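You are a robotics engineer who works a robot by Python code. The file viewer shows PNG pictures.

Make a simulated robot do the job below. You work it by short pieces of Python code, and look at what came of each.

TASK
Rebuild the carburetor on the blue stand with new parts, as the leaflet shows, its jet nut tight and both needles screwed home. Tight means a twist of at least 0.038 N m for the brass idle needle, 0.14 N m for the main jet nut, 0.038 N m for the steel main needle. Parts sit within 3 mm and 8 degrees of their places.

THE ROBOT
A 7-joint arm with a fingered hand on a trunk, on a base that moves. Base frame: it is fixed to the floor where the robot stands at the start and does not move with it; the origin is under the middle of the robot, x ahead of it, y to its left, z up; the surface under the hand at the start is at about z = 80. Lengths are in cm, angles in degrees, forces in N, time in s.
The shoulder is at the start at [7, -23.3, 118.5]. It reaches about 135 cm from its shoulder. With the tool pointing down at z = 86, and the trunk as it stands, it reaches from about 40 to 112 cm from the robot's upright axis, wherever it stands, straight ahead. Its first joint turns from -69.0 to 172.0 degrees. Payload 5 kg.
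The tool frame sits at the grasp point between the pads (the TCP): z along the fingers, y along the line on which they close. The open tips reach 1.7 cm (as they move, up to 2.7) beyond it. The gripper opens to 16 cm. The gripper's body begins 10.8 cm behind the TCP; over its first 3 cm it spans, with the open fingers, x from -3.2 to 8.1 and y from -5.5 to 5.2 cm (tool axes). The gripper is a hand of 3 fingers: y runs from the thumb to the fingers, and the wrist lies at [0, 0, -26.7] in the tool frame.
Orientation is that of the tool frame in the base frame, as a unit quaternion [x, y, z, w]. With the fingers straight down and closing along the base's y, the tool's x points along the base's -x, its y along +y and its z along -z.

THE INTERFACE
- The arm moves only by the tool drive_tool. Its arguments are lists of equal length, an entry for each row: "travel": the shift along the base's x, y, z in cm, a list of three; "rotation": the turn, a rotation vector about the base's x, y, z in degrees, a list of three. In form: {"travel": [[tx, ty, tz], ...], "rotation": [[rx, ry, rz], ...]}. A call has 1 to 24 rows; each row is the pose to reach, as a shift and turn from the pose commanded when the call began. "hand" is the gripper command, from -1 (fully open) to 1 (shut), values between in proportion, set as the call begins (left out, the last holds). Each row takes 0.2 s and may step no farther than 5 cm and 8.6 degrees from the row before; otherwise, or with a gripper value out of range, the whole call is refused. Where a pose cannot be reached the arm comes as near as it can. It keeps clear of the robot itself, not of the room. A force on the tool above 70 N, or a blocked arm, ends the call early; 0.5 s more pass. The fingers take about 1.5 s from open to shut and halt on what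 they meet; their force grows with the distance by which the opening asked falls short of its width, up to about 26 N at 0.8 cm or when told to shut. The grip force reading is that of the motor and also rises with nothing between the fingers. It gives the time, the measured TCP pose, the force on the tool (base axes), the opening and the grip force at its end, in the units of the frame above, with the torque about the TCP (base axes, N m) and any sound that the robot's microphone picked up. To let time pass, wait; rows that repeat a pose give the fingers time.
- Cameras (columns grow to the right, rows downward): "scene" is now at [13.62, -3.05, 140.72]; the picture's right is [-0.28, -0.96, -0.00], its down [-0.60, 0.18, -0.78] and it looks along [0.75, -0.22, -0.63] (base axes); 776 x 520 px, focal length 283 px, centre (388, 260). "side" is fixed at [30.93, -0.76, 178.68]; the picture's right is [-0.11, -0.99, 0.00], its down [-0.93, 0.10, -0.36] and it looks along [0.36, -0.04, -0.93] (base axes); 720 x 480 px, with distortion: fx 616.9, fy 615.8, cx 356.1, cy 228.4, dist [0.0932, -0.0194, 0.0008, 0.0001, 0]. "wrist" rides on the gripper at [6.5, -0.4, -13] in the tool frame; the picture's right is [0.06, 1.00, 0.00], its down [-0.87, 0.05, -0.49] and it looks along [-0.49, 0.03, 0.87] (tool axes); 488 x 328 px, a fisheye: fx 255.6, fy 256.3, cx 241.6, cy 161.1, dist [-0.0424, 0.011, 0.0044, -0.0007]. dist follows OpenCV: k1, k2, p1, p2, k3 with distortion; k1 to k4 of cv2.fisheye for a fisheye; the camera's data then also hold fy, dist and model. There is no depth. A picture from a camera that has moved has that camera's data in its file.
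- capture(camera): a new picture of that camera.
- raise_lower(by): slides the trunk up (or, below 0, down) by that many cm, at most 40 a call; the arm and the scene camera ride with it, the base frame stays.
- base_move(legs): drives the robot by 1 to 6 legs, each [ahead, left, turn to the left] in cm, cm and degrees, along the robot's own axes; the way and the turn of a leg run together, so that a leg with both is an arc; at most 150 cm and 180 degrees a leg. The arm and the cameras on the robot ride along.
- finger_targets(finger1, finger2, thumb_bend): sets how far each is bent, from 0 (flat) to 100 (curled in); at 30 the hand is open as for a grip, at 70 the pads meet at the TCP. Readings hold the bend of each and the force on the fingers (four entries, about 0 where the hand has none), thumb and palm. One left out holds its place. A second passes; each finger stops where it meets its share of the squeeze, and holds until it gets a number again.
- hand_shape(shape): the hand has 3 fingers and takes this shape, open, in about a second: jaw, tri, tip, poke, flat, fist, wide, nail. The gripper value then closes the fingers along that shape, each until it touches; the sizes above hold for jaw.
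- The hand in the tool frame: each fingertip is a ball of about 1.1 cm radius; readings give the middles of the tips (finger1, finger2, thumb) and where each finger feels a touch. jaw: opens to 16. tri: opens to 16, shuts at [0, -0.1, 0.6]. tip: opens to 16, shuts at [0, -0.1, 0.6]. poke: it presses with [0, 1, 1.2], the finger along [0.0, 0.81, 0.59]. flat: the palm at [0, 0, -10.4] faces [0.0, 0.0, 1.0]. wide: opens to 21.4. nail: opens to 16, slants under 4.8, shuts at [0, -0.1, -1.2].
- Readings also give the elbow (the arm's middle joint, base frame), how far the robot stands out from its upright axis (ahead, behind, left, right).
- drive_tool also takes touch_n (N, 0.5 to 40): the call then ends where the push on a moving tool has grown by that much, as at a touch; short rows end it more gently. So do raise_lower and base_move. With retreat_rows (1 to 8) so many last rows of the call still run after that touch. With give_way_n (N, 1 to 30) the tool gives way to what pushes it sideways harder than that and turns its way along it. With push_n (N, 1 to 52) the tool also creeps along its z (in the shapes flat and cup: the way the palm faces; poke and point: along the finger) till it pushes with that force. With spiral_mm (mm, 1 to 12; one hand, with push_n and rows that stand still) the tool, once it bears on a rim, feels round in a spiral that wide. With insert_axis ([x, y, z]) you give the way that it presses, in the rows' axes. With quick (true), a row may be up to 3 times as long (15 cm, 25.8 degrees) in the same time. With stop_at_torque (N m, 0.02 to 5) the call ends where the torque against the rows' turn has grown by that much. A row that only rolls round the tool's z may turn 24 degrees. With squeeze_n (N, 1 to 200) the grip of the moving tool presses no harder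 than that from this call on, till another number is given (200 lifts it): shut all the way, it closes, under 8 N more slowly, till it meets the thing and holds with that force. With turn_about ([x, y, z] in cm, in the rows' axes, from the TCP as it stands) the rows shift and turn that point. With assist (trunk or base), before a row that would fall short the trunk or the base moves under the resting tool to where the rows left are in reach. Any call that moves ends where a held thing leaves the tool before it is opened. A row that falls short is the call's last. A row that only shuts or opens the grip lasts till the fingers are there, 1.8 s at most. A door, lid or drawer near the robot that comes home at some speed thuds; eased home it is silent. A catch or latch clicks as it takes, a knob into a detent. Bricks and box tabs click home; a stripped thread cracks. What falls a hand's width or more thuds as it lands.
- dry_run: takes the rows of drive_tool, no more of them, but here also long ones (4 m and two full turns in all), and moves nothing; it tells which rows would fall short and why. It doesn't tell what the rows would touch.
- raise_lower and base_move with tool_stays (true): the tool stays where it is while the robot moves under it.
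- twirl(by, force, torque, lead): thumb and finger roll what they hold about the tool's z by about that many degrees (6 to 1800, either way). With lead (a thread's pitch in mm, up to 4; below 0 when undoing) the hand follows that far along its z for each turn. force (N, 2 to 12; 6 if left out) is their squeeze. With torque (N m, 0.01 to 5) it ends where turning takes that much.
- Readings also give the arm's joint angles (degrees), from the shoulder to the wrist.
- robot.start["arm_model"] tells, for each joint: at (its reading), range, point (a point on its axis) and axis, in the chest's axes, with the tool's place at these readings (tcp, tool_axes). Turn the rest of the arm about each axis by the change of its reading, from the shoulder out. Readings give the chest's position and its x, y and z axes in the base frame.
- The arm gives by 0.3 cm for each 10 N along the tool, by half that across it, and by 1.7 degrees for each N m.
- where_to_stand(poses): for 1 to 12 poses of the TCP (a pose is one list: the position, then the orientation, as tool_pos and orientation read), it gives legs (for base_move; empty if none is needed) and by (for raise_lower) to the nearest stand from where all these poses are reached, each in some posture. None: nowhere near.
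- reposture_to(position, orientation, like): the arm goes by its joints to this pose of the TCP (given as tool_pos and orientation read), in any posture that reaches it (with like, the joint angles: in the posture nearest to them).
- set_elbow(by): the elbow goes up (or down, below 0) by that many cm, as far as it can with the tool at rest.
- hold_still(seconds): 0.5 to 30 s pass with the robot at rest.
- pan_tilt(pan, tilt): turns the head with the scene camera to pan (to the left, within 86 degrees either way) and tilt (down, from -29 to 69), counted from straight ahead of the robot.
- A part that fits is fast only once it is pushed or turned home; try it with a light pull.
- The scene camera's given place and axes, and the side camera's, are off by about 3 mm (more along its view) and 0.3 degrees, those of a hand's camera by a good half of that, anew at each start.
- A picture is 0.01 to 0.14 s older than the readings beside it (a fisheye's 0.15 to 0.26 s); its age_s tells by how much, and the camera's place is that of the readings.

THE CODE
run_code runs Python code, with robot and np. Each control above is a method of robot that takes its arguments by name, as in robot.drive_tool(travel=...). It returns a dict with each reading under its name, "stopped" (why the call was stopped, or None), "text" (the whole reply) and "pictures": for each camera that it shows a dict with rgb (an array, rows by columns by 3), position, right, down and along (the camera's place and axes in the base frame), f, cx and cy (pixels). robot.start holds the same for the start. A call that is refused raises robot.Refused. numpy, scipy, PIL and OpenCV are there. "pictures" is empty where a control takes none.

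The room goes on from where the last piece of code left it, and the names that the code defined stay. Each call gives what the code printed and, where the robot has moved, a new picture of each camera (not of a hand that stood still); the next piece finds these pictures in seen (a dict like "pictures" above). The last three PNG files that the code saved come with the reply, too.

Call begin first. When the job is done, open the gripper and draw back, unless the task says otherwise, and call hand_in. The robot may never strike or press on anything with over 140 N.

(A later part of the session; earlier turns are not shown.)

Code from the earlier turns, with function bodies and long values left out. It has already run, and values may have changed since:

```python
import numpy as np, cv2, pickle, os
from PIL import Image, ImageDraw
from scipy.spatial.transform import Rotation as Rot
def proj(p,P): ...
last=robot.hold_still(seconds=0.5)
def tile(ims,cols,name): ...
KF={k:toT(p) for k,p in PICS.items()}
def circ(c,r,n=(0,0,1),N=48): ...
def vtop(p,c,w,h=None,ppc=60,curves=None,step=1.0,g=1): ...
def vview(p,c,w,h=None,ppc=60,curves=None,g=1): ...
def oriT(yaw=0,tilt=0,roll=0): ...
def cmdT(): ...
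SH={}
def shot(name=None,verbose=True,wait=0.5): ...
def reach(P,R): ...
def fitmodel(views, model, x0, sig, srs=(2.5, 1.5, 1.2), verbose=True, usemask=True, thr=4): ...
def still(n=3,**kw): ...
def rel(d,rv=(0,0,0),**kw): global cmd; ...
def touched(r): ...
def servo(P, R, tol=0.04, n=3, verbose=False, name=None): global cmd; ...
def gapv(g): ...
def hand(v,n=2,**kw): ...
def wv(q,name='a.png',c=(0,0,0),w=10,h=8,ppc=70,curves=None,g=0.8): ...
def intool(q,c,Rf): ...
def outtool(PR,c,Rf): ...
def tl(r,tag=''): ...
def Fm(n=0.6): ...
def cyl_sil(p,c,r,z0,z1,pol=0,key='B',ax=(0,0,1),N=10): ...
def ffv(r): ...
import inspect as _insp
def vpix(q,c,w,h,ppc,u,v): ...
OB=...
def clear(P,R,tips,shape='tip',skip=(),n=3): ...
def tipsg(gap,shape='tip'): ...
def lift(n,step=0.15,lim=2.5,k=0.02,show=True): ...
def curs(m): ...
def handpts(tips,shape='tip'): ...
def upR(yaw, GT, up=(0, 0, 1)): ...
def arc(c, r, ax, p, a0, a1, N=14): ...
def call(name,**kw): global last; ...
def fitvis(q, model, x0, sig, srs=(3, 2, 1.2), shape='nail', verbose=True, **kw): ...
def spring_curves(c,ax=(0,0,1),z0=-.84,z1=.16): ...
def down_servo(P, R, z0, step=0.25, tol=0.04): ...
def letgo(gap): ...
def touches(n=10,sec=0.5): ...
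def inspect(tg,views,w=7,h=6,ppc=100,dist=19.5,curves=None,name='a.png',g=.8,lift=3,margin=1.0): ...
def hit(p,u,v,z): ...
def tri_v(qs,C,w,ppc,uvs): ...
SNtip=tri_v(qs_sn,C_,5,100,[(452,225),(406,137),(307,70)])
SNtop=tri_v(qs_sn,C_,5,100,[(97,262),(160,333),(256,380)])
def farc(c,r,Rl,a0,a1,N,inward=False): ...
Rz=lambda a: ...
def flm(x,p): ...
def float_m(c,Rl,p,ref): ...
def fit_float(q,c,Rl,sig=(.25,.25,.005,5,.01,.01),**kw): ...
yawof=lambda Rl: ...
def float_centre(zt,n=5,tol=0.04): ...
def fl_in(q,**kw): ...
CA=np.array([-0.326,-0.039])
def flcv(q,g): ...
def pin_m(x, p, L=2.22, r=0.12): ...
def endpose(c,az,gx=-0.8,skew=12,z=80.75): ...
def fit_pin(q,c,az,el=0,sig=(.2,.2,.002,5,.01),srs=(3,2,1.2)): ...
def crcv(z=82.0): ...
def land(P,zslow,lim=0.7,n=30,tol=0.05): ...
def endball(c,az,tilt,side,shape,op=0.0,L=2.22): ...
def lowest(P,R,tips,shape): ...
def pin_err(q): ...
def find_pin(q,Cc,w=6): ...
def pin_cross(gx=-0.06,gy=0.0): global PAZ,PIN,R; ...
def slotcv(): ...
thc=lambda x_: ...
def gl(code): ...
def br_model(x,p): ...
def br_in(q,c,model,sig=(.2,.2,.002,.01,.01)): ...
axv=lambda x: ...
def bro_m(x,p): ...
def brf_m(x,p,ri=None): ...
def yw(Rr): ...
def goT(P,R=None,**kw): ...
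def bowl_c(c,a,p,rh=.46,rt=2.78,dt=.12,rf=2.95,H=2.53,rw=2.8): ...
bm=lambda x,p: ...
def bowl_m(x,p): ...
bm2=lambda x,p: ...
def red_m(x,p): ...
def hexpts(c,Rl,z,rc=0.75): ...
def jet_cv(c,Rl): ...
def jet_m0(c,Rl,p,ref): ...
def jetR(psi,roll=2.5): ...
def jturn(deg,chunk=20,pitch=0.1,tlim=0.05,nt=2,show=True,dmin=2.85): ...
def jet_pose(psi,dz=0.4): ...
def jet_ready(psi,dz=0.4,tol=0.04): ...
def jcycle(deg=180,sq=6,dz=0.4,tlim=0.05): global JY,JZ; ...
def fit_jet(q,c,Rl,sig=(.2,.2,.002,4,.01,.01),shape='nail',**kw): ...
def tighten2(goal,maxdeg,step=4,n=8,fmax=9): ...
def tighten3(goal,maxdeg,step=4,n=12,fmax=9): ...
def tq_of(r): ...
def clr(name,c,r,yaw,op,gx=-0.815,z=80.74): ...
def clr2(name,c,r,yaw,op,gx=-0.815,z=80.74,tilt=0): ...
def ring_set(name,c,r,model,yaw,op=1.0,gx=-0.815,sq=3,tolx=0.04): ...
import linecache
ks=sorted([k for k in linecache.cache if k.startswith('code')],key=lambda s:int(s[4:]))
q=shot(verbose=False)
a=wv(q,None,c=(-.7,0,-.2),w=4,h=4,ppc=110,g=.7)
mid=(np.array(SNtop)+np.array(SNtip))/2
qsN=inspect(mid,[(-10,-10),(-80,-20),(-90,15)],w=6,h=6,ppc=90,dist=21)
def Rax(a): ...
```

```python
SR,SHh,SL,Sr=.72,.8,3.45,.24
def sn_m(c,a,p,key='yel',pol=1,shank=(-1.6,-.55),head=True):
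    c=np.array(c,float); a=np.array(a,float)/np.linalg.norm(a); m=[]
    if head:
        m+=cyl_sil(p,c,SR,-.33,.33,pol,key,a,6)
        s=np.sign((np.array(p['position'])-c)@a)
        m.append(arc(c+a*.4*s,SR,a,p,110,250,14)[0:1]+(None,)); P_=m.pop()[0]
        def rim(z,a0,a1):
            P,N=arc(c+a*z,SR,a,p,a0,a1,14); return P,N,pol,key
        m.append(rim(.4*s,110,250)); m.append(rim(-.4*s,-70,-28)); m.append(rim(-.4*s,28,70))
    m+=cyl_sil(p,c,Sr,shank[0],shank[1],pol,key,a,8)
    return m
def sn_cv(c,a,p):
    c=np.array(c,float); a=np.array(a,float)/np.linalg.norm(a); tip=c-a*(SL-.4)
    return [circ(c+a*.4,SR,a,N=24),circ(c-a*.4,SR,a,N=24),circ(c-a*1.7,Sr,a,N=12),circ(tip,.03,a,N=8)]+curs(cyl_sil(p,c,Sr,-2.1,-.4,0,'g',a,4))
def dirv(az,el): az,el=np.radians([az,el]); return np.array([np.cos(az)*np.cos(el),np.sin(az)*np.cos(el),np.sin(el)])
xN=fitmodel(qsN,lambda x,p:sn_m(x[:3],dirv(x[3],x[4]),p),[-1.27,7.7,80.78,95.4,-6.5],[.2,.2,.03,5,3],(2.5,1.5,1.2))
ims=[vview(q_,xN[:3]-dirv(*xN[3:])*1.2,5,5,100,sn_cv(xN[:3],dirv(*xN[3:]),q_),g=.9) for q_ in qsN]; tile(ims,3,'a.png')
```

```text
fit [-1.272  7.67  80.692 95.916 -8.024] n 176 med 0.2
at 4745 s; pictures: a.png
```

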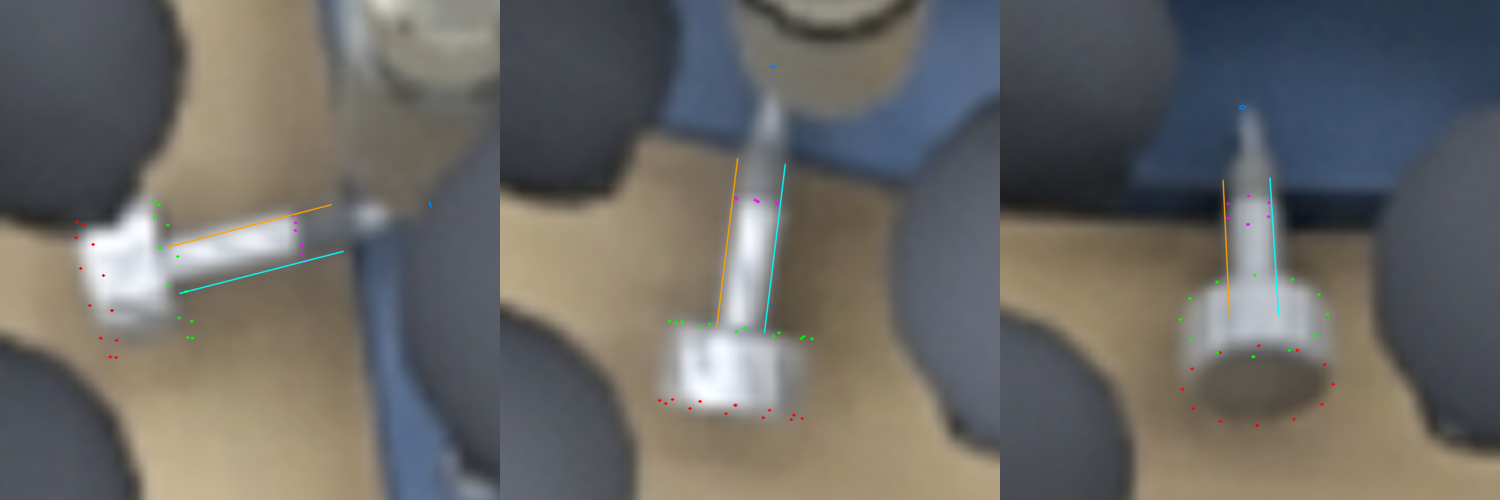

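```python
cN=np.array([-1.27,7.68,80.75]); aN=dirv(95.9,-7.5)
q_=qsN[1]; im=vtop(q_,np.array([0.5,10.5,80.82]),8,6,80,None,step=.5,g=.9); tile([im],1,'a.png')
def boxclr(P,R,tips):
    H=handpts(tips,'nail'); X=P+R.apply(H[:,:3])
    d1=np.hypot(np.maximum(11.15-X[:,1],0),np.maximum(X[:,2]-80.82,0))-H[:,3]; d2=np.hypot(np.maximum(X[:,1]-5.65,0),np.maximum(X[:,2]-80.9,0))-H[:,3]
    return dict(tray=d1.min().round(2),plate=d2.min().round(2),bench=(X[:,2]-80-H[:,3]).min().round(2))
gN=np.array([-0.8,-0.03,-0.40])
for yaw in (-84,-80,-77):
  for t in (0,3,6):
    R=oriT(yaw,t); P=cN-R.apply(gN)
    print(yaw,t,P.round(2),R.inv().apply(aN).round(2),[boxclr(P,R,tipsg(g,'nail')) for g in (1.2,0.45)],clear(P,R,tipsg(1.2,'nail'),'nail',skip=('SN',),n=1),reach(P,R)[1:])
```

```text
-84 0 [-1.32  8.48 80.35] [0.99 0.   0.13] [{'tray': np.float64(0.27), 'plate': np.float64(0.68), 'bench': np.float64(0.44)}, {'tray': np.float64(0.3), 'plate': np.float64(0.64), 'bench': np.float64(0.44)}] [(1.2, 'FL', 'f2')] (np.True_, np.float64(13.8))
-84 3 [-1.32  8.46 80.31] [1.   0.   0.08] [{'tray': np.float64(0.15), 'plate': np.float64(0.68), 'bench': np.float64(0.28)}, {'tray': np.float64(0.17), 'plate': np.float64(0.64), 'bench': np.float64(0.28)}] [(1.22, 'NL', 'f2')] (np.True_, np.float64(12.5))
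-84 6 [-1.32  8.43 80.27] [1.   0.   0.03] [{'tray': np.float64(0.01), 'plate': np.float64(0.67), 'bench': np.float64(0.13)}, {'tray': np.float64(0.03), 'plate': np.float64(0.63), 'bench': np.float64(0.13)}] [(1.22, 'NL', 'f2')] (np.True_, np.float64(11.2))
-80 0 [-1.38  8.47 80.35] [0.99 0.07 0.13] [{'tray': np.float64(0.18), 'plate': np.float64(0.78), 'bench': np.float64(0.44)}, {'tray': np.float64(0.2), 'plate': np.float64(0.72), 'bench': np.float64(0.44)}] [(1.35, 'NL', 'f2')] (np.True_, np.float64(14.2))
-80 3 [-1.38  8.45 80.31] [0.99 0.07 0.08] [{'tray': np.float64(0.04), 'plate': np.float64(0.77), 'bench': np.float64(0.28)}, {'tray': np.float64(0.07), 'plate': np.float64(0.7), 'bench': np.float64(0.28)}] [(1.35, 'NL', 'f2')] (np.True_, np.float64(12.9))
-80 6 [-1.37  8.43 80.27] [1.   0.07 0.03] [{'tray': np.float64(-0.1), 'plate': np.float64(0.76), 'bench': np.float64(0.13)}, {'tray': np.float64(-0.07), 'plate': np.float64(0.7), 'bench': np.float64(0.13)}] [(1.32, 'cradle2', 'f1')] (np.True_, np.float64(11.6))
-77 0 [-1.42  8.47 80.35] [0.98 0.12 0.13] [{'tray': np.float64(0.12), 'plate': np.float64(0.85), 'bench': np.float64(0.44)}, {'tray': np.float64(0.15), 'plate': np.float64(0.77), 'bench': np.float64(0.44)}] [(1.37, 'cradle1', 'f1')] (np.True_, np.float64(14.5))
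-77 3 [-1.42  8.44 80.31] [0.99 0.12 0.08] [{'tray': np.float64(-0.01), 'plate': np.float64(0.84), 'bench': np.float64(0.28)}, {'tray': np.float64(0.01), 'plate': np.float64(0.76), 'bench': np.float64(0.28)}] [(1.29, 'cradle2', 'f1')] (np.True_, np.float64(13.2))
-77 6 [-1.41  8.42 80.27] [0.99 0.12 0.03] [{'tray': np.float64(-0.15), 'plate': np.float64(0.83), 'bench': np.float64(0.13)}, {'tray': np.float64(-0.13), 'plate': np.float64(0.75), 'bench': np.float64(0.13)}] [(1.16, 'cradle2', 'f1')] (np.True_, np.float64(12.0))
at 4745 s; pictures: a.png
```

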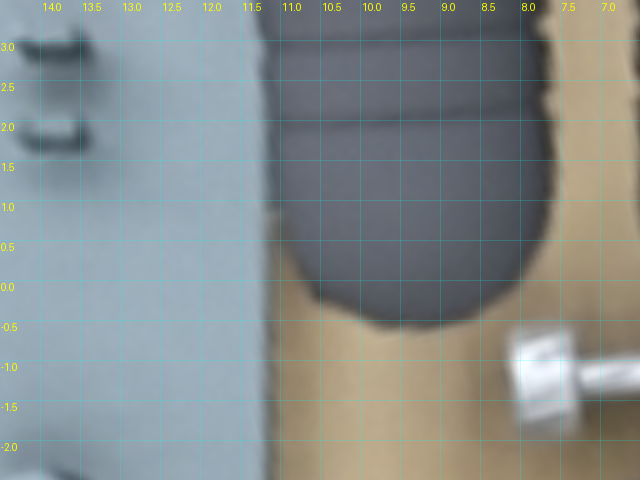

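```python
hand(gapv(1.3),4,squeeze_n=3)
R=oriT(-78,0); PN=cN-R.apply(gN)
goT(np.r_[cmdT()[0][:2],95],oriT(-84,8)); goT(np.r_[PN[:2]+[0,0.5],95],R); goT(PN+[0,0.3,4],R,step=1.5); q=servo(PN+[0,0,1.8],R,n=3,tol=0.05)
def sn_fit(q,c,a,sig=(.15,.15,.003,4,.01),**kw):
    az=np.degrees(np.arctan2(a[1],a[0])); el=np.degrees(np.arcsin(a[2]))
    x,m=fitvis(q,lambda x,p:sn_m(x[:3],dirv(x[3],x[4]),p,**kw),[*c,az,el],sig,verbose=True); return x[:3],dirv(*x[3:]),m(x,q)
c_,a_,m_=sn_fit(q,cN,aN); ims=[wv(q,None,c=(-1.2,0,1),w=5,h=5,ppc=110,curves=sn_cv(c_,a_,q),g=.9)]
PN=np.r_[c_[:2],cN[2]]-R.apply(gN)
q,h=down_servo(PN,R,1.8,step=0.2); tl(last); print(h,q['true'][0]-PN,q['nf'])
c2,a2,m_=sn_fit(q,c_,a_); print(intool(q,c2,Rot.identity())[0]); ims.append(wv(q,None,c=(-1.2,0,-.4),w=5,h=5,ppc=110,curves=sn_cv(c2,a2,q),g=.9)); tile(ims,2,'a.png')
```

```text
fit [-1.303  7.692 80.75  94.707 -7.5  ] n 24 med 0.09
 t 4765.2 z 80.45 gap 1.29 gf 0.0 ff [0.0, 0.0, 0.0] touch None 
False [-0.057  0.02   0.043] 6
  fit [-1.256  7.721 80.75  94.42  -7.5  ] n 41 med 0.11
[-0.813  0.075 -0.356]
at 4765 s; pictures: scene, wrist, side, a.png
```

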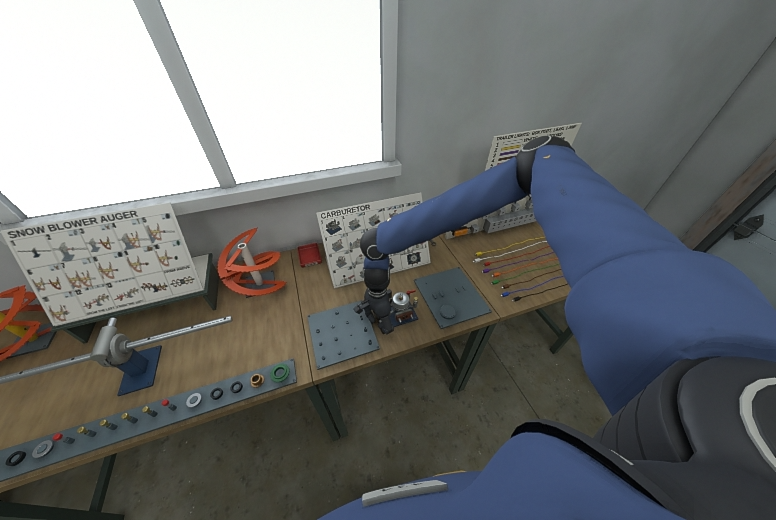

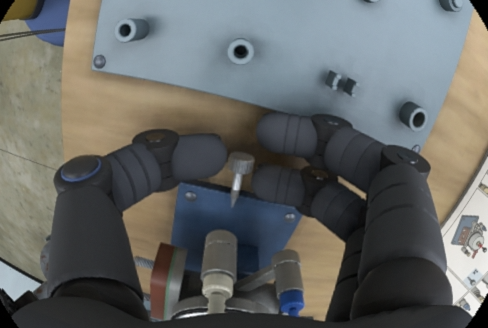

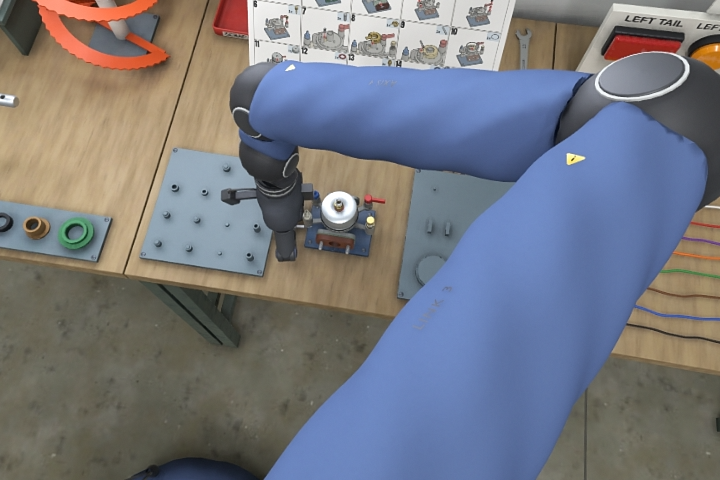

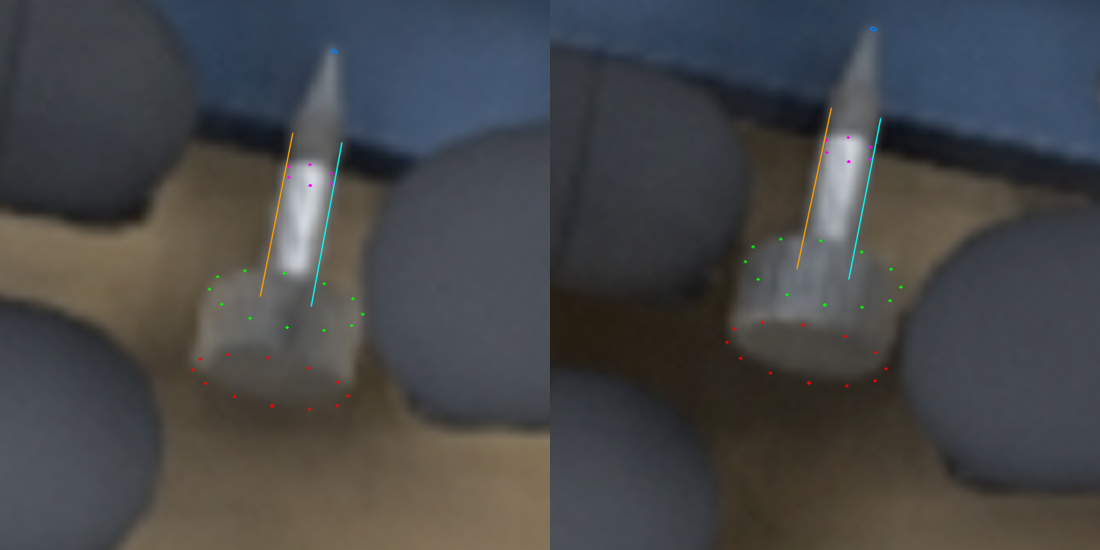

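```python
for i in range(4):
    g_=intool(q,c2,Rot.identity())[0]; e=g_-np.array([-0.79,-0.03,-0.43]); print(g_.round(2))
    if np.abs(e).max()<0.05: break
    r=rel(R.apply(e)*0.8); q=shot(verbose=False); c2,a2,m_=sn_fit(q,c2,a2)
    if touched(r): tl(r); break
r=still(10,hand=1,squeeze_n=2); tl(r); print(last['fingertips'],Fm(1).round(1))
q=shot(verbose=False); c3,a3,m_=sn_fit(q,c2,a2); print(intool(q,c3,Rot.identity())[0]); ims=[wv(q,None,c=(-1.2,0,-.4),w=5,h=5,ppc=110,curves=sn_cv(c3,a3,q),g=.9)]
r=still(4,hand=1,squeeze_n=6); tl(r); print(last['fingertips'],Fm(1).round(1)); print(touches(6))
q=shot(verbose=False); c3,a3,m_=sn_fit(q,c3,a3); print(intool(q,c3,Rot.identity())[0]); ims.append(wv(q,None,c=(-1.2,0,-.4),w=5,h=5,ppc=110,curves=sn_cv(c3,a3,q),g=.9)); tile(ims,2,'a.png')
```

```text
[-0.81  0.08 -0.36]
  fit [-1.248  7.72  80.75  94.575 -7.5  ] n 43 med 0.12
 t 4765.6 z 80.42 gap 1.3 gf 0.0 ff [0.9, 0.0, 0.0] touch [[2.17, 1.79, -0.49], None, None] 
 t 4768.4 z 80.29 gap 0.32 gf 2.1 ff [0.0, 1.3, 1.6] touch [None, [-1.14, 0.57, -0.54], [-0.62, -0.75, -0.3]] 
[[1.49, 0.75, -1.23], [-1.49, 1.35, -1.19], [0.05, -1.55, -1.3]] [ 0.2 -0.4 -0. ]
  fit [-1.298  7.71  80.75  87.984 -7.5  ] n 20 med 0.07
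[-0.783  0.01  -0.435]
 t 4770.8 z 80.29 gap 0.17 gf 5.5 ff [0.1, 4.1, 4.1] touch [None, [-1.0, 0.72, -0.34], [-0.68, -0.62, -0.31]] 
[[1.47, 0.51, -1.35], [-1.49, 1.35, -1.19], [0.01, -1.38, -1.27]] [-0.  -0.   0.1]
(array([[   nan,    nan,    nan],
       [-1.007,  0.695, -0.285],
       [-0.728, -0.603, -0.292]]), array([0.033, 4.117, 4.217]))
  fit [-1.299  7.712 80.75  87.029 -7.5  ] n 18 med 0.07
[-0.782  0.012 -0.435]
at 4775 s; pictures: scene, wrist, side, a.png
```

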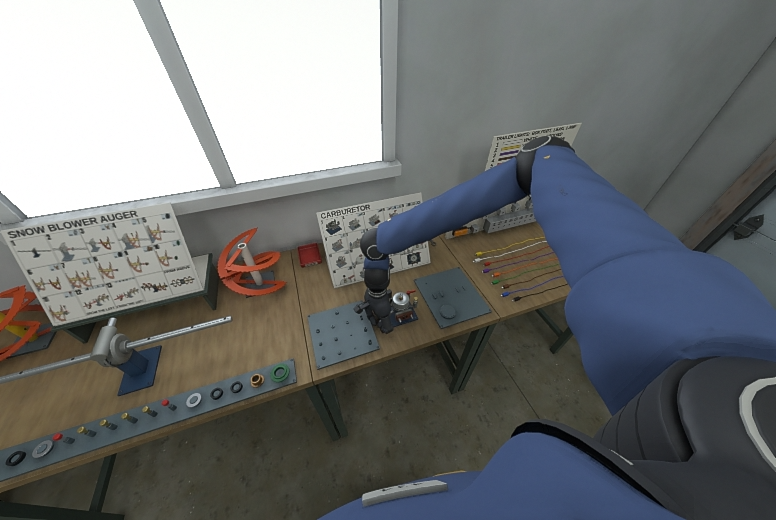

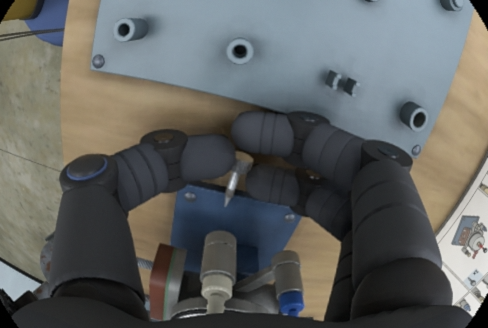

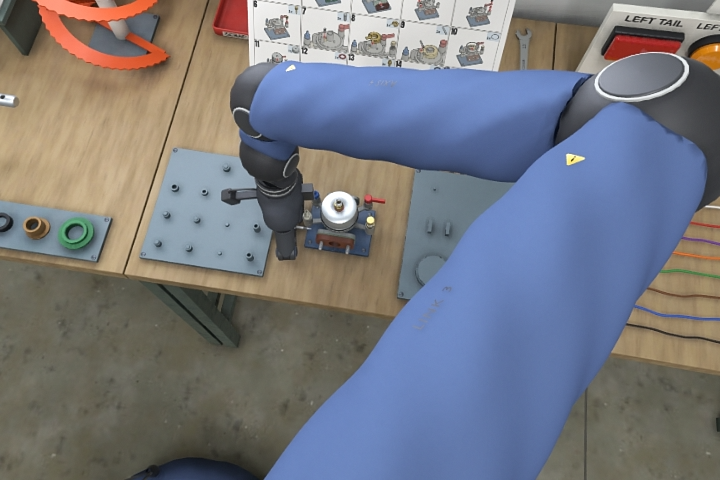

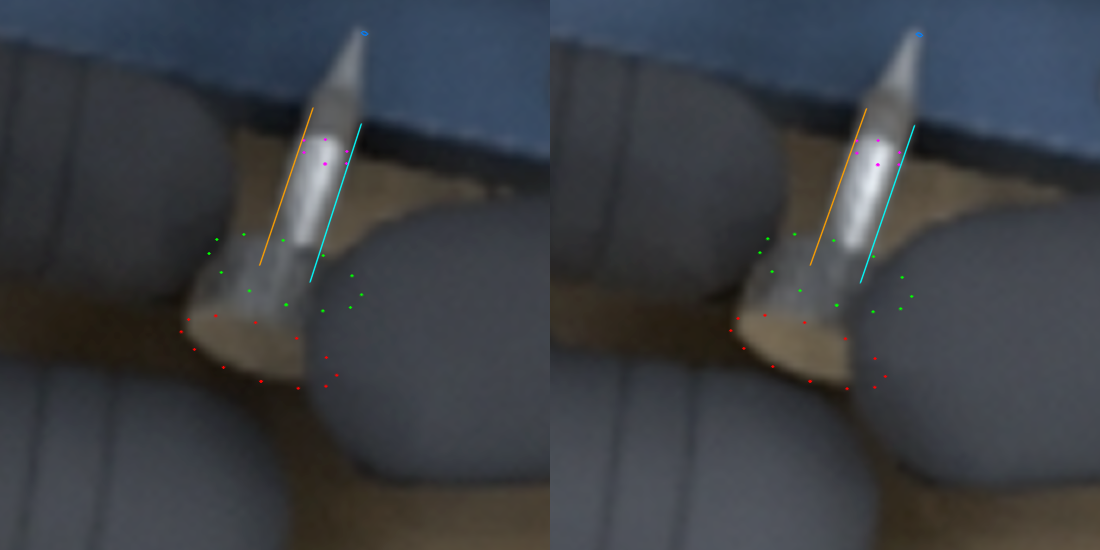

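```python
GT=intool(q,c3,Rax(a3)); print(GT[0],GT[1].apply([0,0,1]))
for i in range(5): r=rel((0,0,0.2)); print(ffv(r),r['finger_gap'],r['touch'],np.round(r['wrist_force'],1))
def sn_hand(q,sig=(.1,.1,.03,5,5),keep=False,**kw):
    # needle in the tool frame: head centre, yaw about tool z, pitch toward tool z
    global GT
    P_,R_=q['true']; a=GT[1].apply([0,0,1]); x0=[*GT[0],np.degrees(np.arctan2(a[1],a[0])),np.degrees(np.arcsin(a[2]))]
    x,m=fitvis(q,lambda x,p:sn_m2(P_+R_.apply(x[:3]),R_.apply(dirv(x[3],x[4])),p,**kw),x0,sig,verbose=True)
    if keep: GT=(x[:3].copy(),Rax(dirv(x[3],x[4])))
    return x,m(x,q)
def sn_m2(c,a,p,key='g',pol=0):
    m=sn_m(c,a,p,key=key,pol=pol,shank=(-2.1,-.6)); tip=c-a*(SL-.4); b=c-a*2.3
    for P,N,_,_ in cyl_sil(p,c,Sr,-2.3,-2.3,pol,key,a,2):
        t=np.linspace(0.15,0.8,6)[:,None]; m.append((P[0]*(1-t)+tip*t,np.repeat(N[:1],6,0),pol,key))
    return m
ims=[]
for i in range(2):
    q=shot(verbose=False); c,Rl=outtool(q['true'],*GT); ims.append(wv(q,None,c=(-1.6,0,-.4),w=5,h=5,ppc=110,curves=sn_cv(c,Rl.apply([0,0,1]),q),g=.8)); print(touches(4))
    if i==0: call('hold_still',seconds=5)
tile(ims,2,'a.png')
```

```text
[-0.782  0.012 -0.435] [0.958 0.255 0.13 ]
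[0.  4.1 4.2] 0.13 [None, [-0.92, 0.62, -0.25], [-0.57, -0.61, -0.33]] [-0.7  0.1  0.7]
[0.  4.  4.1] 0.13 [None, [-0.8, 0.6, -0.32], [-0.59, -0.59, -0.25]] [ 0.1  0.4 -0.8]
[0.  4.1 4.1] 0.13 [None, [-0.94, 0.6, -0.33], [-0.6, -0.58, -0.3]] [-0.4 -1.2  0.4]
[0.  4.1 4.1] 0.13 [None, [-0.88, 0.49, -0.24], [-0.62, -0.67, -0.28]] [-0.6 -0.3 -0.5]
[0.  4.1 4. ] 0.13 [None, [-0.83, 0.59, -0.29], [-0.66, -0.55, -0.32]] [-0.3  0.5  0.6]
(array([[   nan,    nan,    nan],
       [-0.887,  0.623, -0.275],
       [-0.623, -0.595, -0.345]]), array([0.05 , 4.1  , 4.125]))
(array([[   nan,    nan,    nan],
       [-0.978,  0.713, -0.29 ],
       [-0.682, -0.585, -0.195]]), array([0.   , 4.675, 5.   ]))
at 4788 s; pictures: scene, wrist, side, a.png
```

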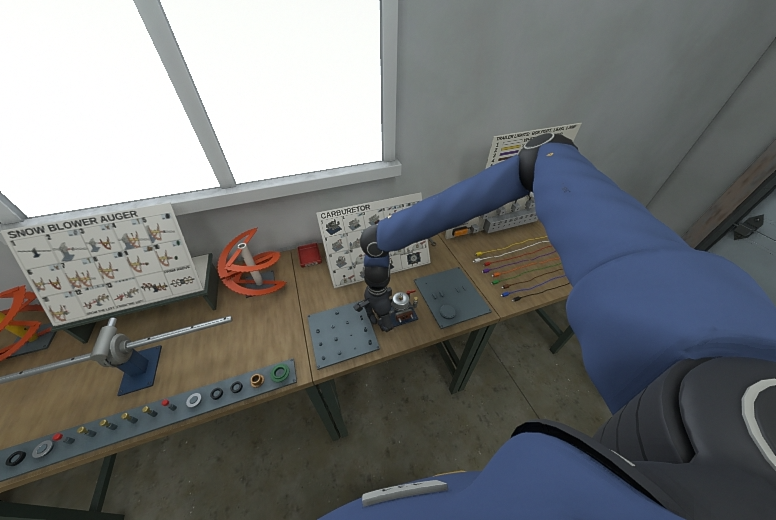

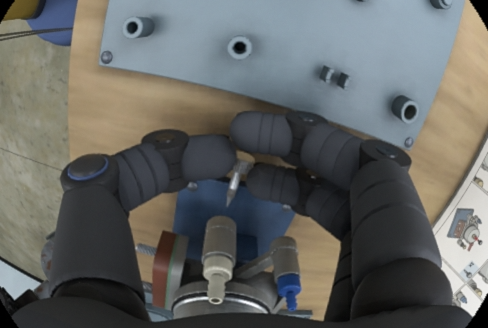

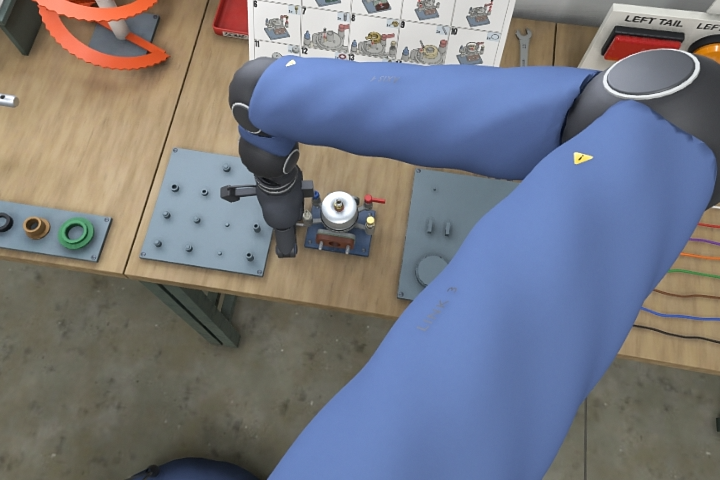

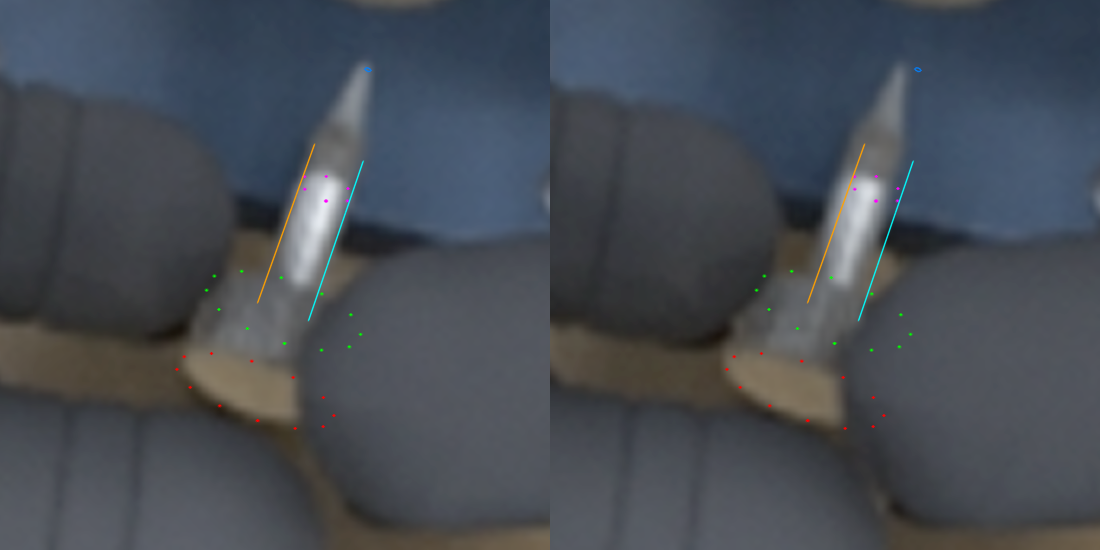

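```python
p0=cmdT()[0]; print(p0, clear(p0+[0,1.8,0.8],R,last['fingertips'],'nail',skip=('SN',)))
goT(p0+[0,0,0.6],step=0.3); goT(p0+[0,1.9,1.0],step=0.4); tl(last)
goT(p0+[0,2.3,4],step=0.6); tl(last)
OB.pop('SNhead'); OB.pop('SNsh')
goT(p0+[-1.5,5.5,4.2],step=0.7)
q=shot(verbose=False); x,m_=sn_hand(q,keep=True); c,Rl=outtool(q['true'],*GT)
tile([wv(q,None,c=(-1.8,0,-.4),w=5,h=5,ppc=110,curves=sn_cv(c,Rl.apply([0,0,1]),q),g=.8),wv(q,None,c=(-1.8,0,-.4),w=5,h=5,ppc=110,curves=curs(m_),g=.8)],2,'a.png'); print(touches(6),last['fingertips'])
```

```text
[-1.442  8.566 81.217] [(0.85, 'holdSN', 'f1'), (1.03, 'cradle1', 'f1'), (1.56, 'cradle2', 'f1')]
 t 4790.6 z 82.12 gap 0.01 gf 6.1 ff [0.0, 4.9, 4.9] touch [None, [-0.9, 0.6, -0.18], [-0.52, -0.55, -0.31]] 
 t 4792.2 z 85.44 gap 0.01 gf 5.9 ff [0.0, 4.7, 4.7] touch [None, [-0.94, 0.56, -0.17], [-0.48, -0.62, -0.24]] 
  fit [-0.683 -0.029 -0.44  12.743  6.411] n 45 med 0.2
(array([[   nan,    nan,    nan],
       [-0.973,  0.693, -0.293],
       [-0.598, -0.617, -0.188]]), array([0.017, 5.1  , 5.567])) [[1.55, 0.36, -1.28], [-1.56, 1.36, -1.13], [0.06, -1.39, -1.26]]
at 4797 s; pictures: scene, wrist, side, a.png
```

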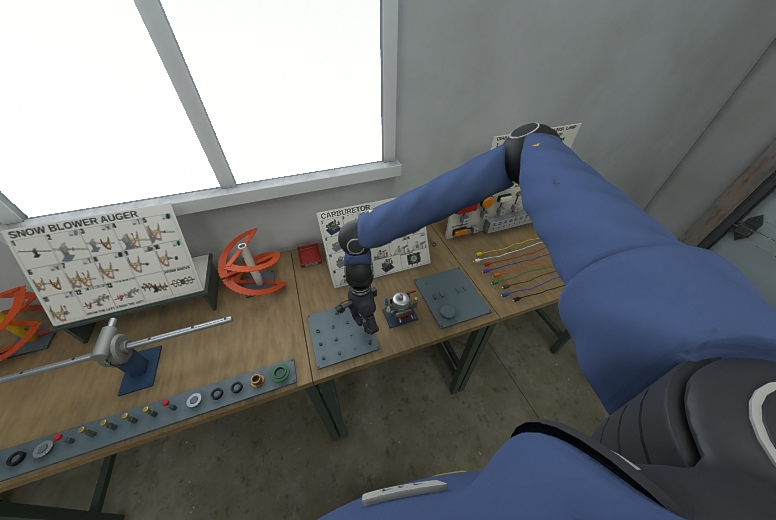

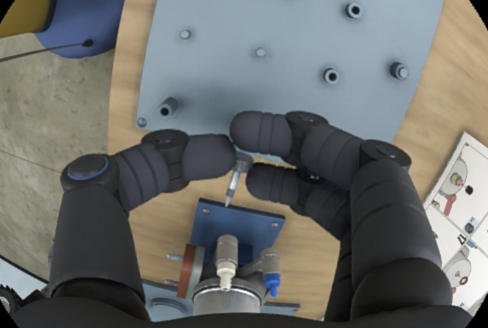

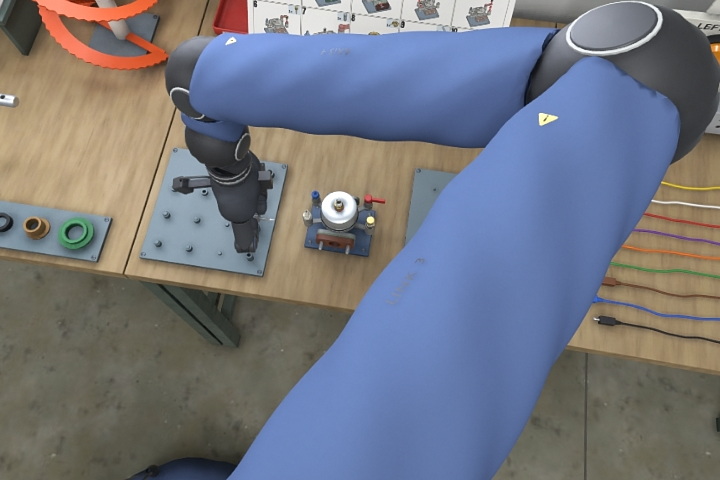

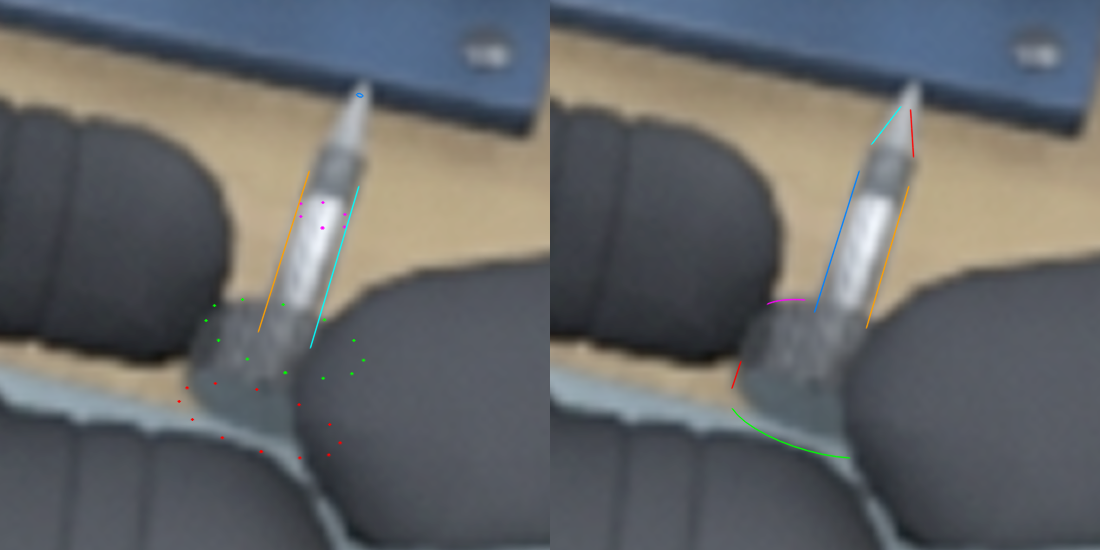

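```python
GT=(np.array([-0.8,0.0,-0.43]),Rax(dirv(13.5,7.5)))
goT(np.r_[-3,24,86.5],step=1.2)
ims=[]
for i in range(2):
    q=shot(verbose=False); x,m_=sn_hand(q,sig=(.05,.1,.02,5,3),keep=True); c,Rl=outtool(q['true'],*GT)
    ims+=[wv(q,None,c=(-1.8,0,-.4),w=4,h=5,ppc=110,curves=sn_cv(c,Rl.apply([0,0,1]),q),g=.8)]
    if i==0: goT(np.r_[-5.5,25,89],step=1.2)
tile(ims,2,'a.png'); print(touches(8),last['fingertips'])
for yaw in (-100,-90,-80):
    Ru=upR(yaw,GT); P=np.r_[CA,92.6]-Ru.apply(GT[0]); print(yaw,Ru.apply(np.eye(3)).round(2).tolist(),reach(P,Ru),clear(P,Ru,last['fingertips'],'nail',n=4))
```

```text
fit [-0.688 -0.093 -0.424  9.51   5.144] n 49 med 0.28
  fit [-0.78  -0.134 -0.427  8.173  2.394] n 55 med 0.25
(array([[   nan,    nan,    nan],
       [-0.969,  0.701, -0.305],
       [-0.583, -0.596, -0.195]]), array([0.025, 5.138, 5.562])) [[1.55, 0.36, -1.28], [-1.54, 1.25, -1.22], [0.02, -1.52, -1.23]]
-100 [[-0.15, 0.01, 0.99], [0.94, -0.31, 0.14], [0.31, 0.95, 0.04]] (array([ 24.,  63., -63.,  92.,   4.,  52., 132.]), np.True_, np.float64(40.4)) [(0.17, 'jetS', 'f2'), (0.18, 'jetN', 'f2'), (1.06, 'redw', 'f2'), (1.09, 'bowl', 'f2')]
-90 [[-0.15, -0.02, 0.99], [0.98, -0.15, 0.14], [0.14, 0.99, 0.04]] (array([ 29.,  61., -63.,  86., -12.,  61., 123.]), np.True_, np.float64(48.7)) [(0.17, 'jetS', 'f2'), (0.18, 'jetN', 'f2'), (1.06, 'redw', 'f2'), (1.09, 'bowl', 'f2')]
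-80 [[-0.14, -0.05, 0.99], [0.99, 0.03, 0.14], [-0.03, 1.0, 0.04]] (array([ 39.,  58., -71.,  80., -27.,  70., 112.]), np.True_, np.float64(44.8)) [(0.17, 'jetS', 'f2'), (0.18, 'jetN', 'f2'), (1.06, 'redw', 'f2'), (1.09, 'bowl', 'f2')]
at 4806 s; pictures: scene, wrist, side, a.png
```

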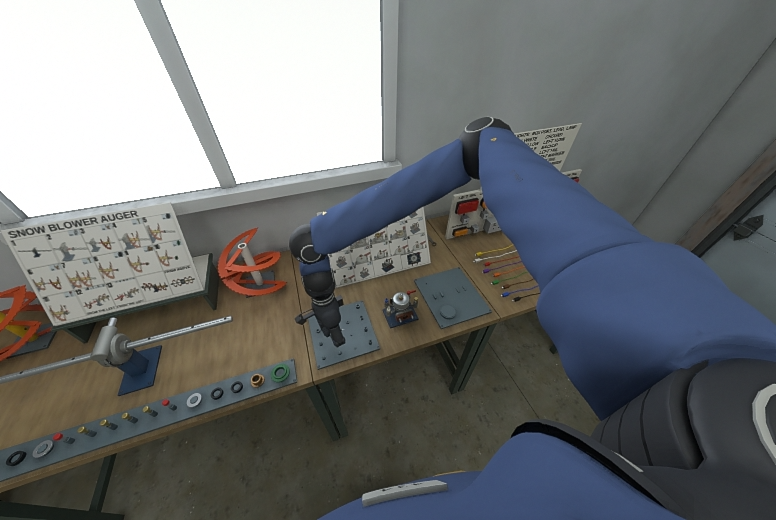

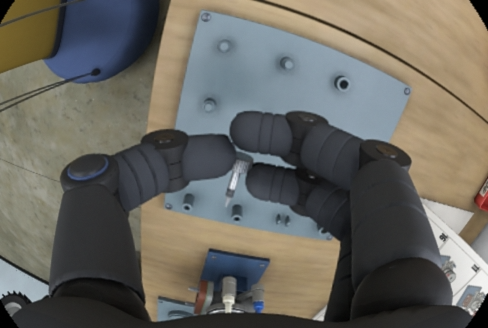

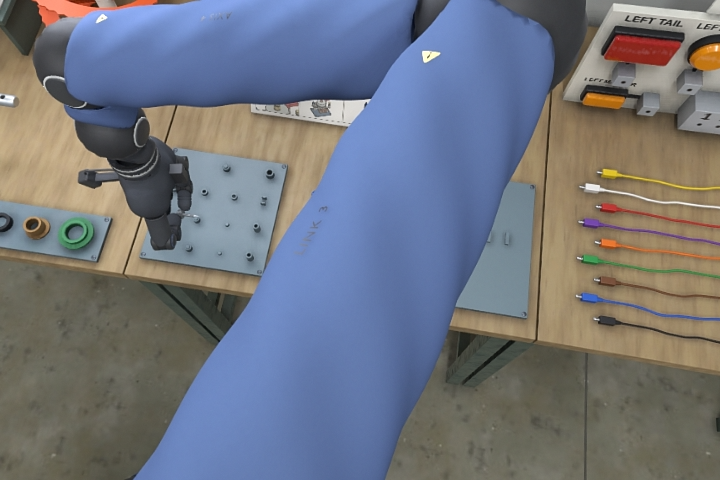

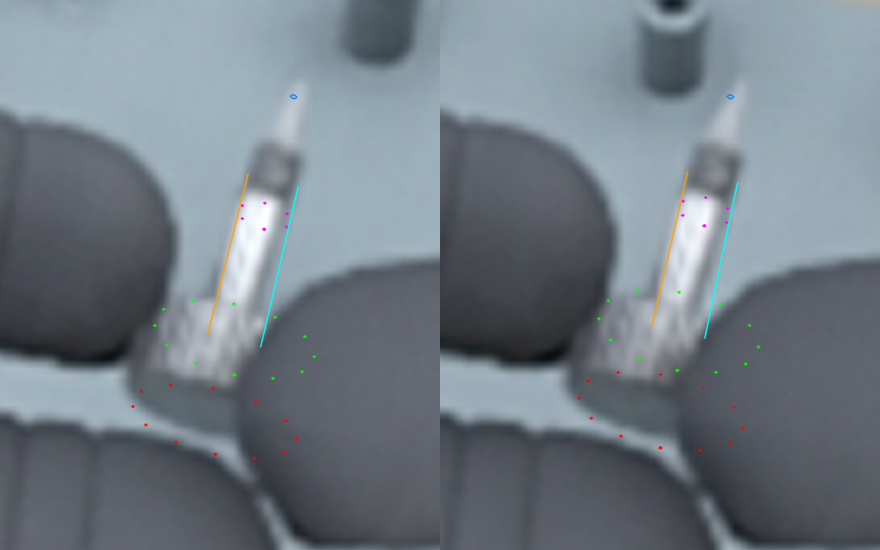

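```python
GT=(np.array([-0.8,0.0,-0.43]),Rax(dirv(13.5,7.5)))
goT(np.r_[-8.5,13,88],step=1.2)
ims=[]
for i in range(3):
    q=shot(verbose=False); x,m_=sn_hand(q,sig=(.15,.15,.01,6,6),keep=True,key='yel',pol=1); c,Rl=outtool(q['true'],*GT)
    ims+=[wv(q,None,c=(-1.8,0,-.4),w=4,h=5,ppc=110,curves=sn_cv(c,Rl.apply([0,0,1]),q),g=.8)]
    if i<2: rel((0.3,-0.7,0.5))
ims.append(wv(q,None,c=(-1.8,0,-.4),w=4,h=5,ppc=110,curves=curs(m_),g=.8))
tile(ims,4,'a.png'); print(touches(8),last['fingertips'])
```

```text
fit [-0.783 -0.032 -0.426 13.385 14.363] n 52 med 0.22
  fit [-0.787 -0.025 -0.423 13.537 14.715] n 50 med 0.15
  fit [-0.789 -0.011 -0.421 13.999 15.299] n 49 med 0.16
(array([[   nan,    nan,    nan],
       [-0.984,  0.604, -0.301],
       [-0.601, -0.573, -0.214]]), array([0.025, 4.788, 5.225])) [[1.55, 0.36, -1.28], [-1.51, 1.37, -1.12], [-0.06, -1.37, -1.15]]
at 4815 s; pictures: scene, wrist, side, a.png
```

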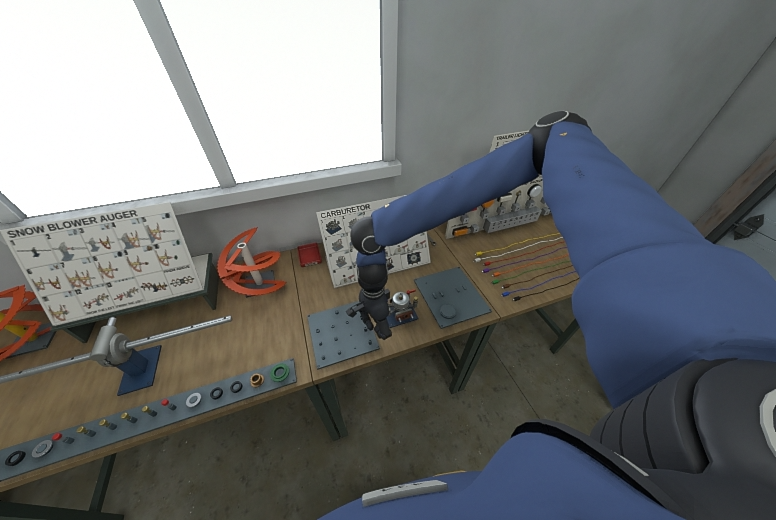

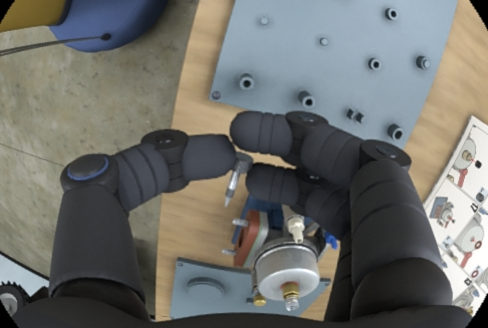

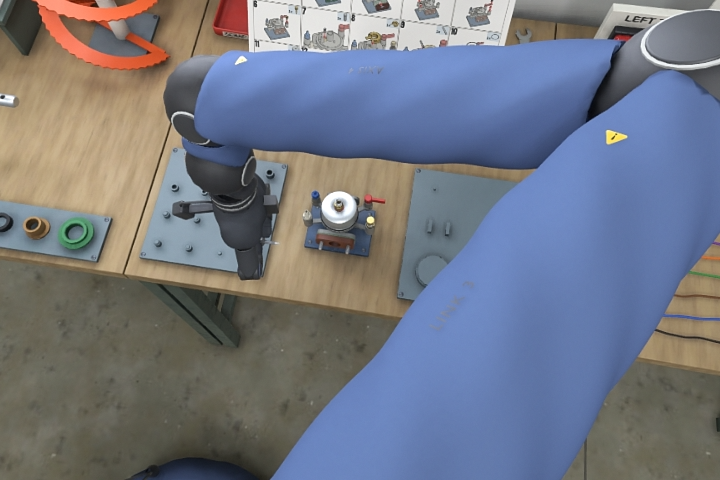

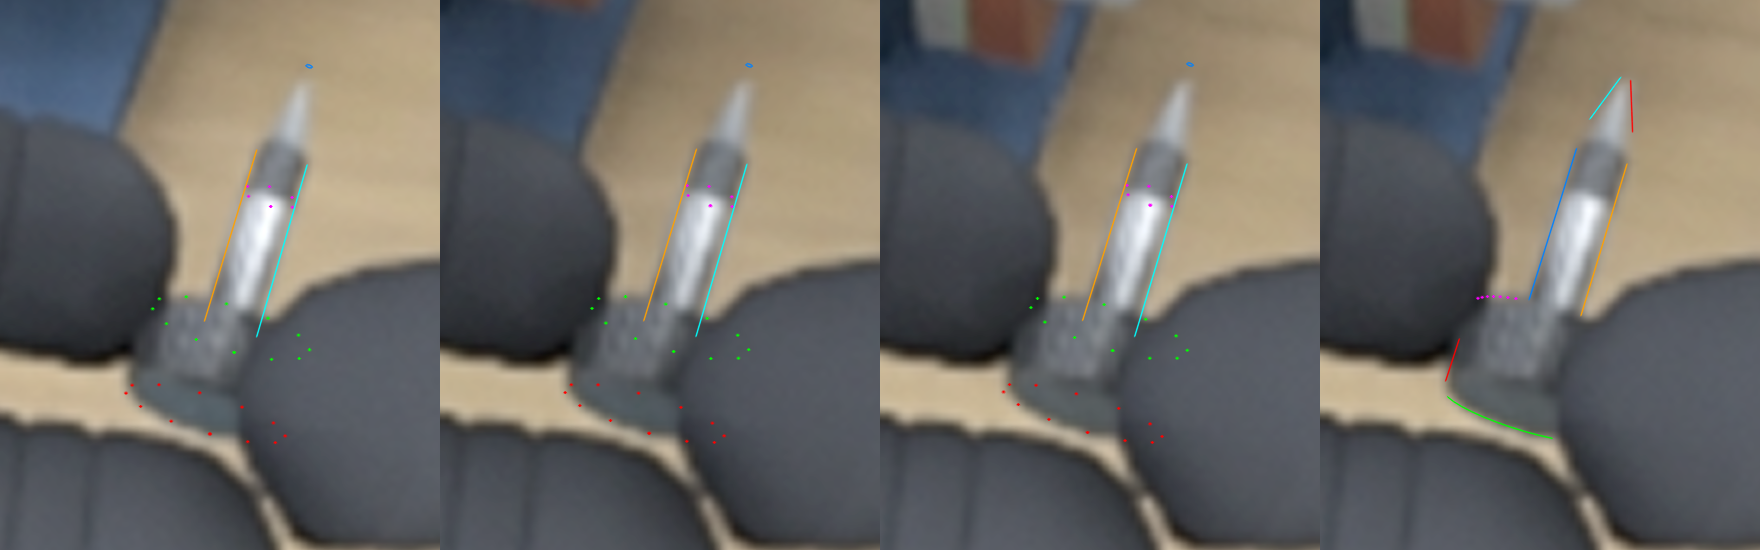

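```python
def sn_full(c,a,p,d,bg=True):
    r,h,L1,L2,L,rs=d; c=np.array(c,float); a=np.array(a,float); m=[]
    def rim(z,rr,a0,a1,pol,key,N=10): P,Nn=arc(c+a*z,rr,a,p,a0,a1,N); return P,Nn,pol,key
    def cross(z,rr,pol,key,sg=1,w=35):
        P,Nn=arc(c+a*z,rr,a,p,-w,w,5); return P,np.tile(a*sg,(5,1)),pol,key
    m+=cyl_sil(p,c,r,-.3,.3,1,'yel',a,6); m+=cyl_sil(p,c,rs,-1.6,-.6,1,'yel',a,8)
    m.append(rim(h/2,r,115,245,1,'yel',14))
    m.append(cross(-L1,rs,1,'g'))
    return m
def profile(q,c,a,s0=-3.6,s1=1.4,w=.08):
    # brightness along the image of the axis, and the places of the landmarks on it
    s=np.arange(s0,s1,.01); v=np.array(q['position'])-c; v-=a*(v@a); v/=np.linalg.norm(v); sd=np.cross(a,v); out=0
    for o in(-w,0,w):
        uv=proj(q,c+s[:,None]*a+sd*o); out=out+np.stack([ndi.map_coordinates(q['rgb'][...,k].astype(float),[uv[:,1],uv[:,0]],order=3) for k in range(3)],1)/3
    return s,out
print([n for n in ('proj','project','pix','ndi','vpix') if n in globals()])
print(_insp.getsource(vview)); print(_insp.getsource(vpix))
print(type(KF),len(KF),type(SH),list(SH)[-8:])
```

```text
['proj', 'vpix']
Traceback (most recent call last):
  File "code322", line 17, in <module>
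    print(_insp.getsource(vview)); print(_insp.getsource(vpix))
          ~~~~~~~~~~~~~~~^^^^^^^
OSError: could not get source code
at 4815 s; pictures: none, as the robot has not moved
```

```python
import scipy.ndimage as ndi
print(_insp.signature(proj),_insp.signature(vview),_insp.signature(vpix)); print(type(KF),len(KF),list(SH)[-8:])
print(np.array(proj(q,np.array([c,c+1]))))
import PIL.ImageDraw as ID
def strip(q,c,a,s0=-3.8,s1=1.3,w=1.0,ppc=200):
    v=np.array(q['position'])-c; v-=a*(v@a); v/=np.linalg.norm(v); sd=np.cross(a,v)
    S,W=np.meshgrid(np.arange(s0,s1,1/ppc),np.arange(-w,w,1/ppc)); X=c+S[...,None]*a+W[...,None]*sd
    uv=np.array(proj(q,X.reshape(-1,3)))[:,:2]
    im=np.stack([ndi.map_coordinates(q['rgb'][...,k].astype(float),[uv[:,1],uv[:,0]],order=3) for k in range(3)],1).reshape(*S.shape,3)
    return np.clip(im,0,255),v
def marks(q,c,a,d):
    r,h,L1,L2,L,rs=d; o=np.array(q['position']); v=o-c; v-=a*(v@a); v/=np.linalg.norm(v); out=[]
    for z,rr in[(h/2,-r),(h/2,r),(-h/2,r),(-L1,rs),(-L2,rs),(-L,0)]:
        X=c+a*z+v*rr; t=((c-o)@v)/((X-o)@v); out.append((o+t*(X-o)-c)@a)
    return np.array(out)
def stripim(q,c,a,d,ppc=200,g=.8):
    im,v=strip(q,c,a,ppc=ppc); im=Image.fromarray((255*(im/max(im.max(),1))**g).astype(np.uint8)); D=ID.Draw(im)
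    for s in marks(q,c,a,d): x=(s+3.8)*ppc; D.line([(x,ppc*.55),(x,ppc*.7)],fill=(255,0,0)); D.line([(x,ppc*1.3),(x,ppc*1.45)],fill=(255,0,0))
    for s in np.arange(-3.5,1.3,.5): D.text(((s+3.8)*ppc,0),f'{s:.1f}',fill=(255,255,0)); D.line([((s+3.8)*ppc,0),((s+3.8)*ppc,15)],fill=(255,255,0))
    return np.array(im)
dN=(.71,.78,1.65,2.2,3.05,.24)
qH=q; GT=(np.array([-0.8,-0.02,-0.43]),Rax(dirv(13.5,7.5))); cH,Rl=outtool(qH['true'],*GT)
Image.fromarray(np.vstack([stripim(q_,np.array([-1.272,7.68,80.74]),dirv(95.5,-7.5),dN) for q_ in qsN[1:]]+[stripim(qH,cH,Rl.apply([0,0,1]),dN)])).save('a.png')
```

```text
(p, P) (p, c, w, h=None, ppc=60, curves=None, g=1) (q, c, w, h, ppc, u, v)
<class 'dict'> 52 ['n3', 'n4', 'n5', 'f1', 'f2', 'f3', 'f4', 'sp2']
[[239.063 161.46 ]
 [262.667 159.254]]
at 4815 s; pictures: a.png
```

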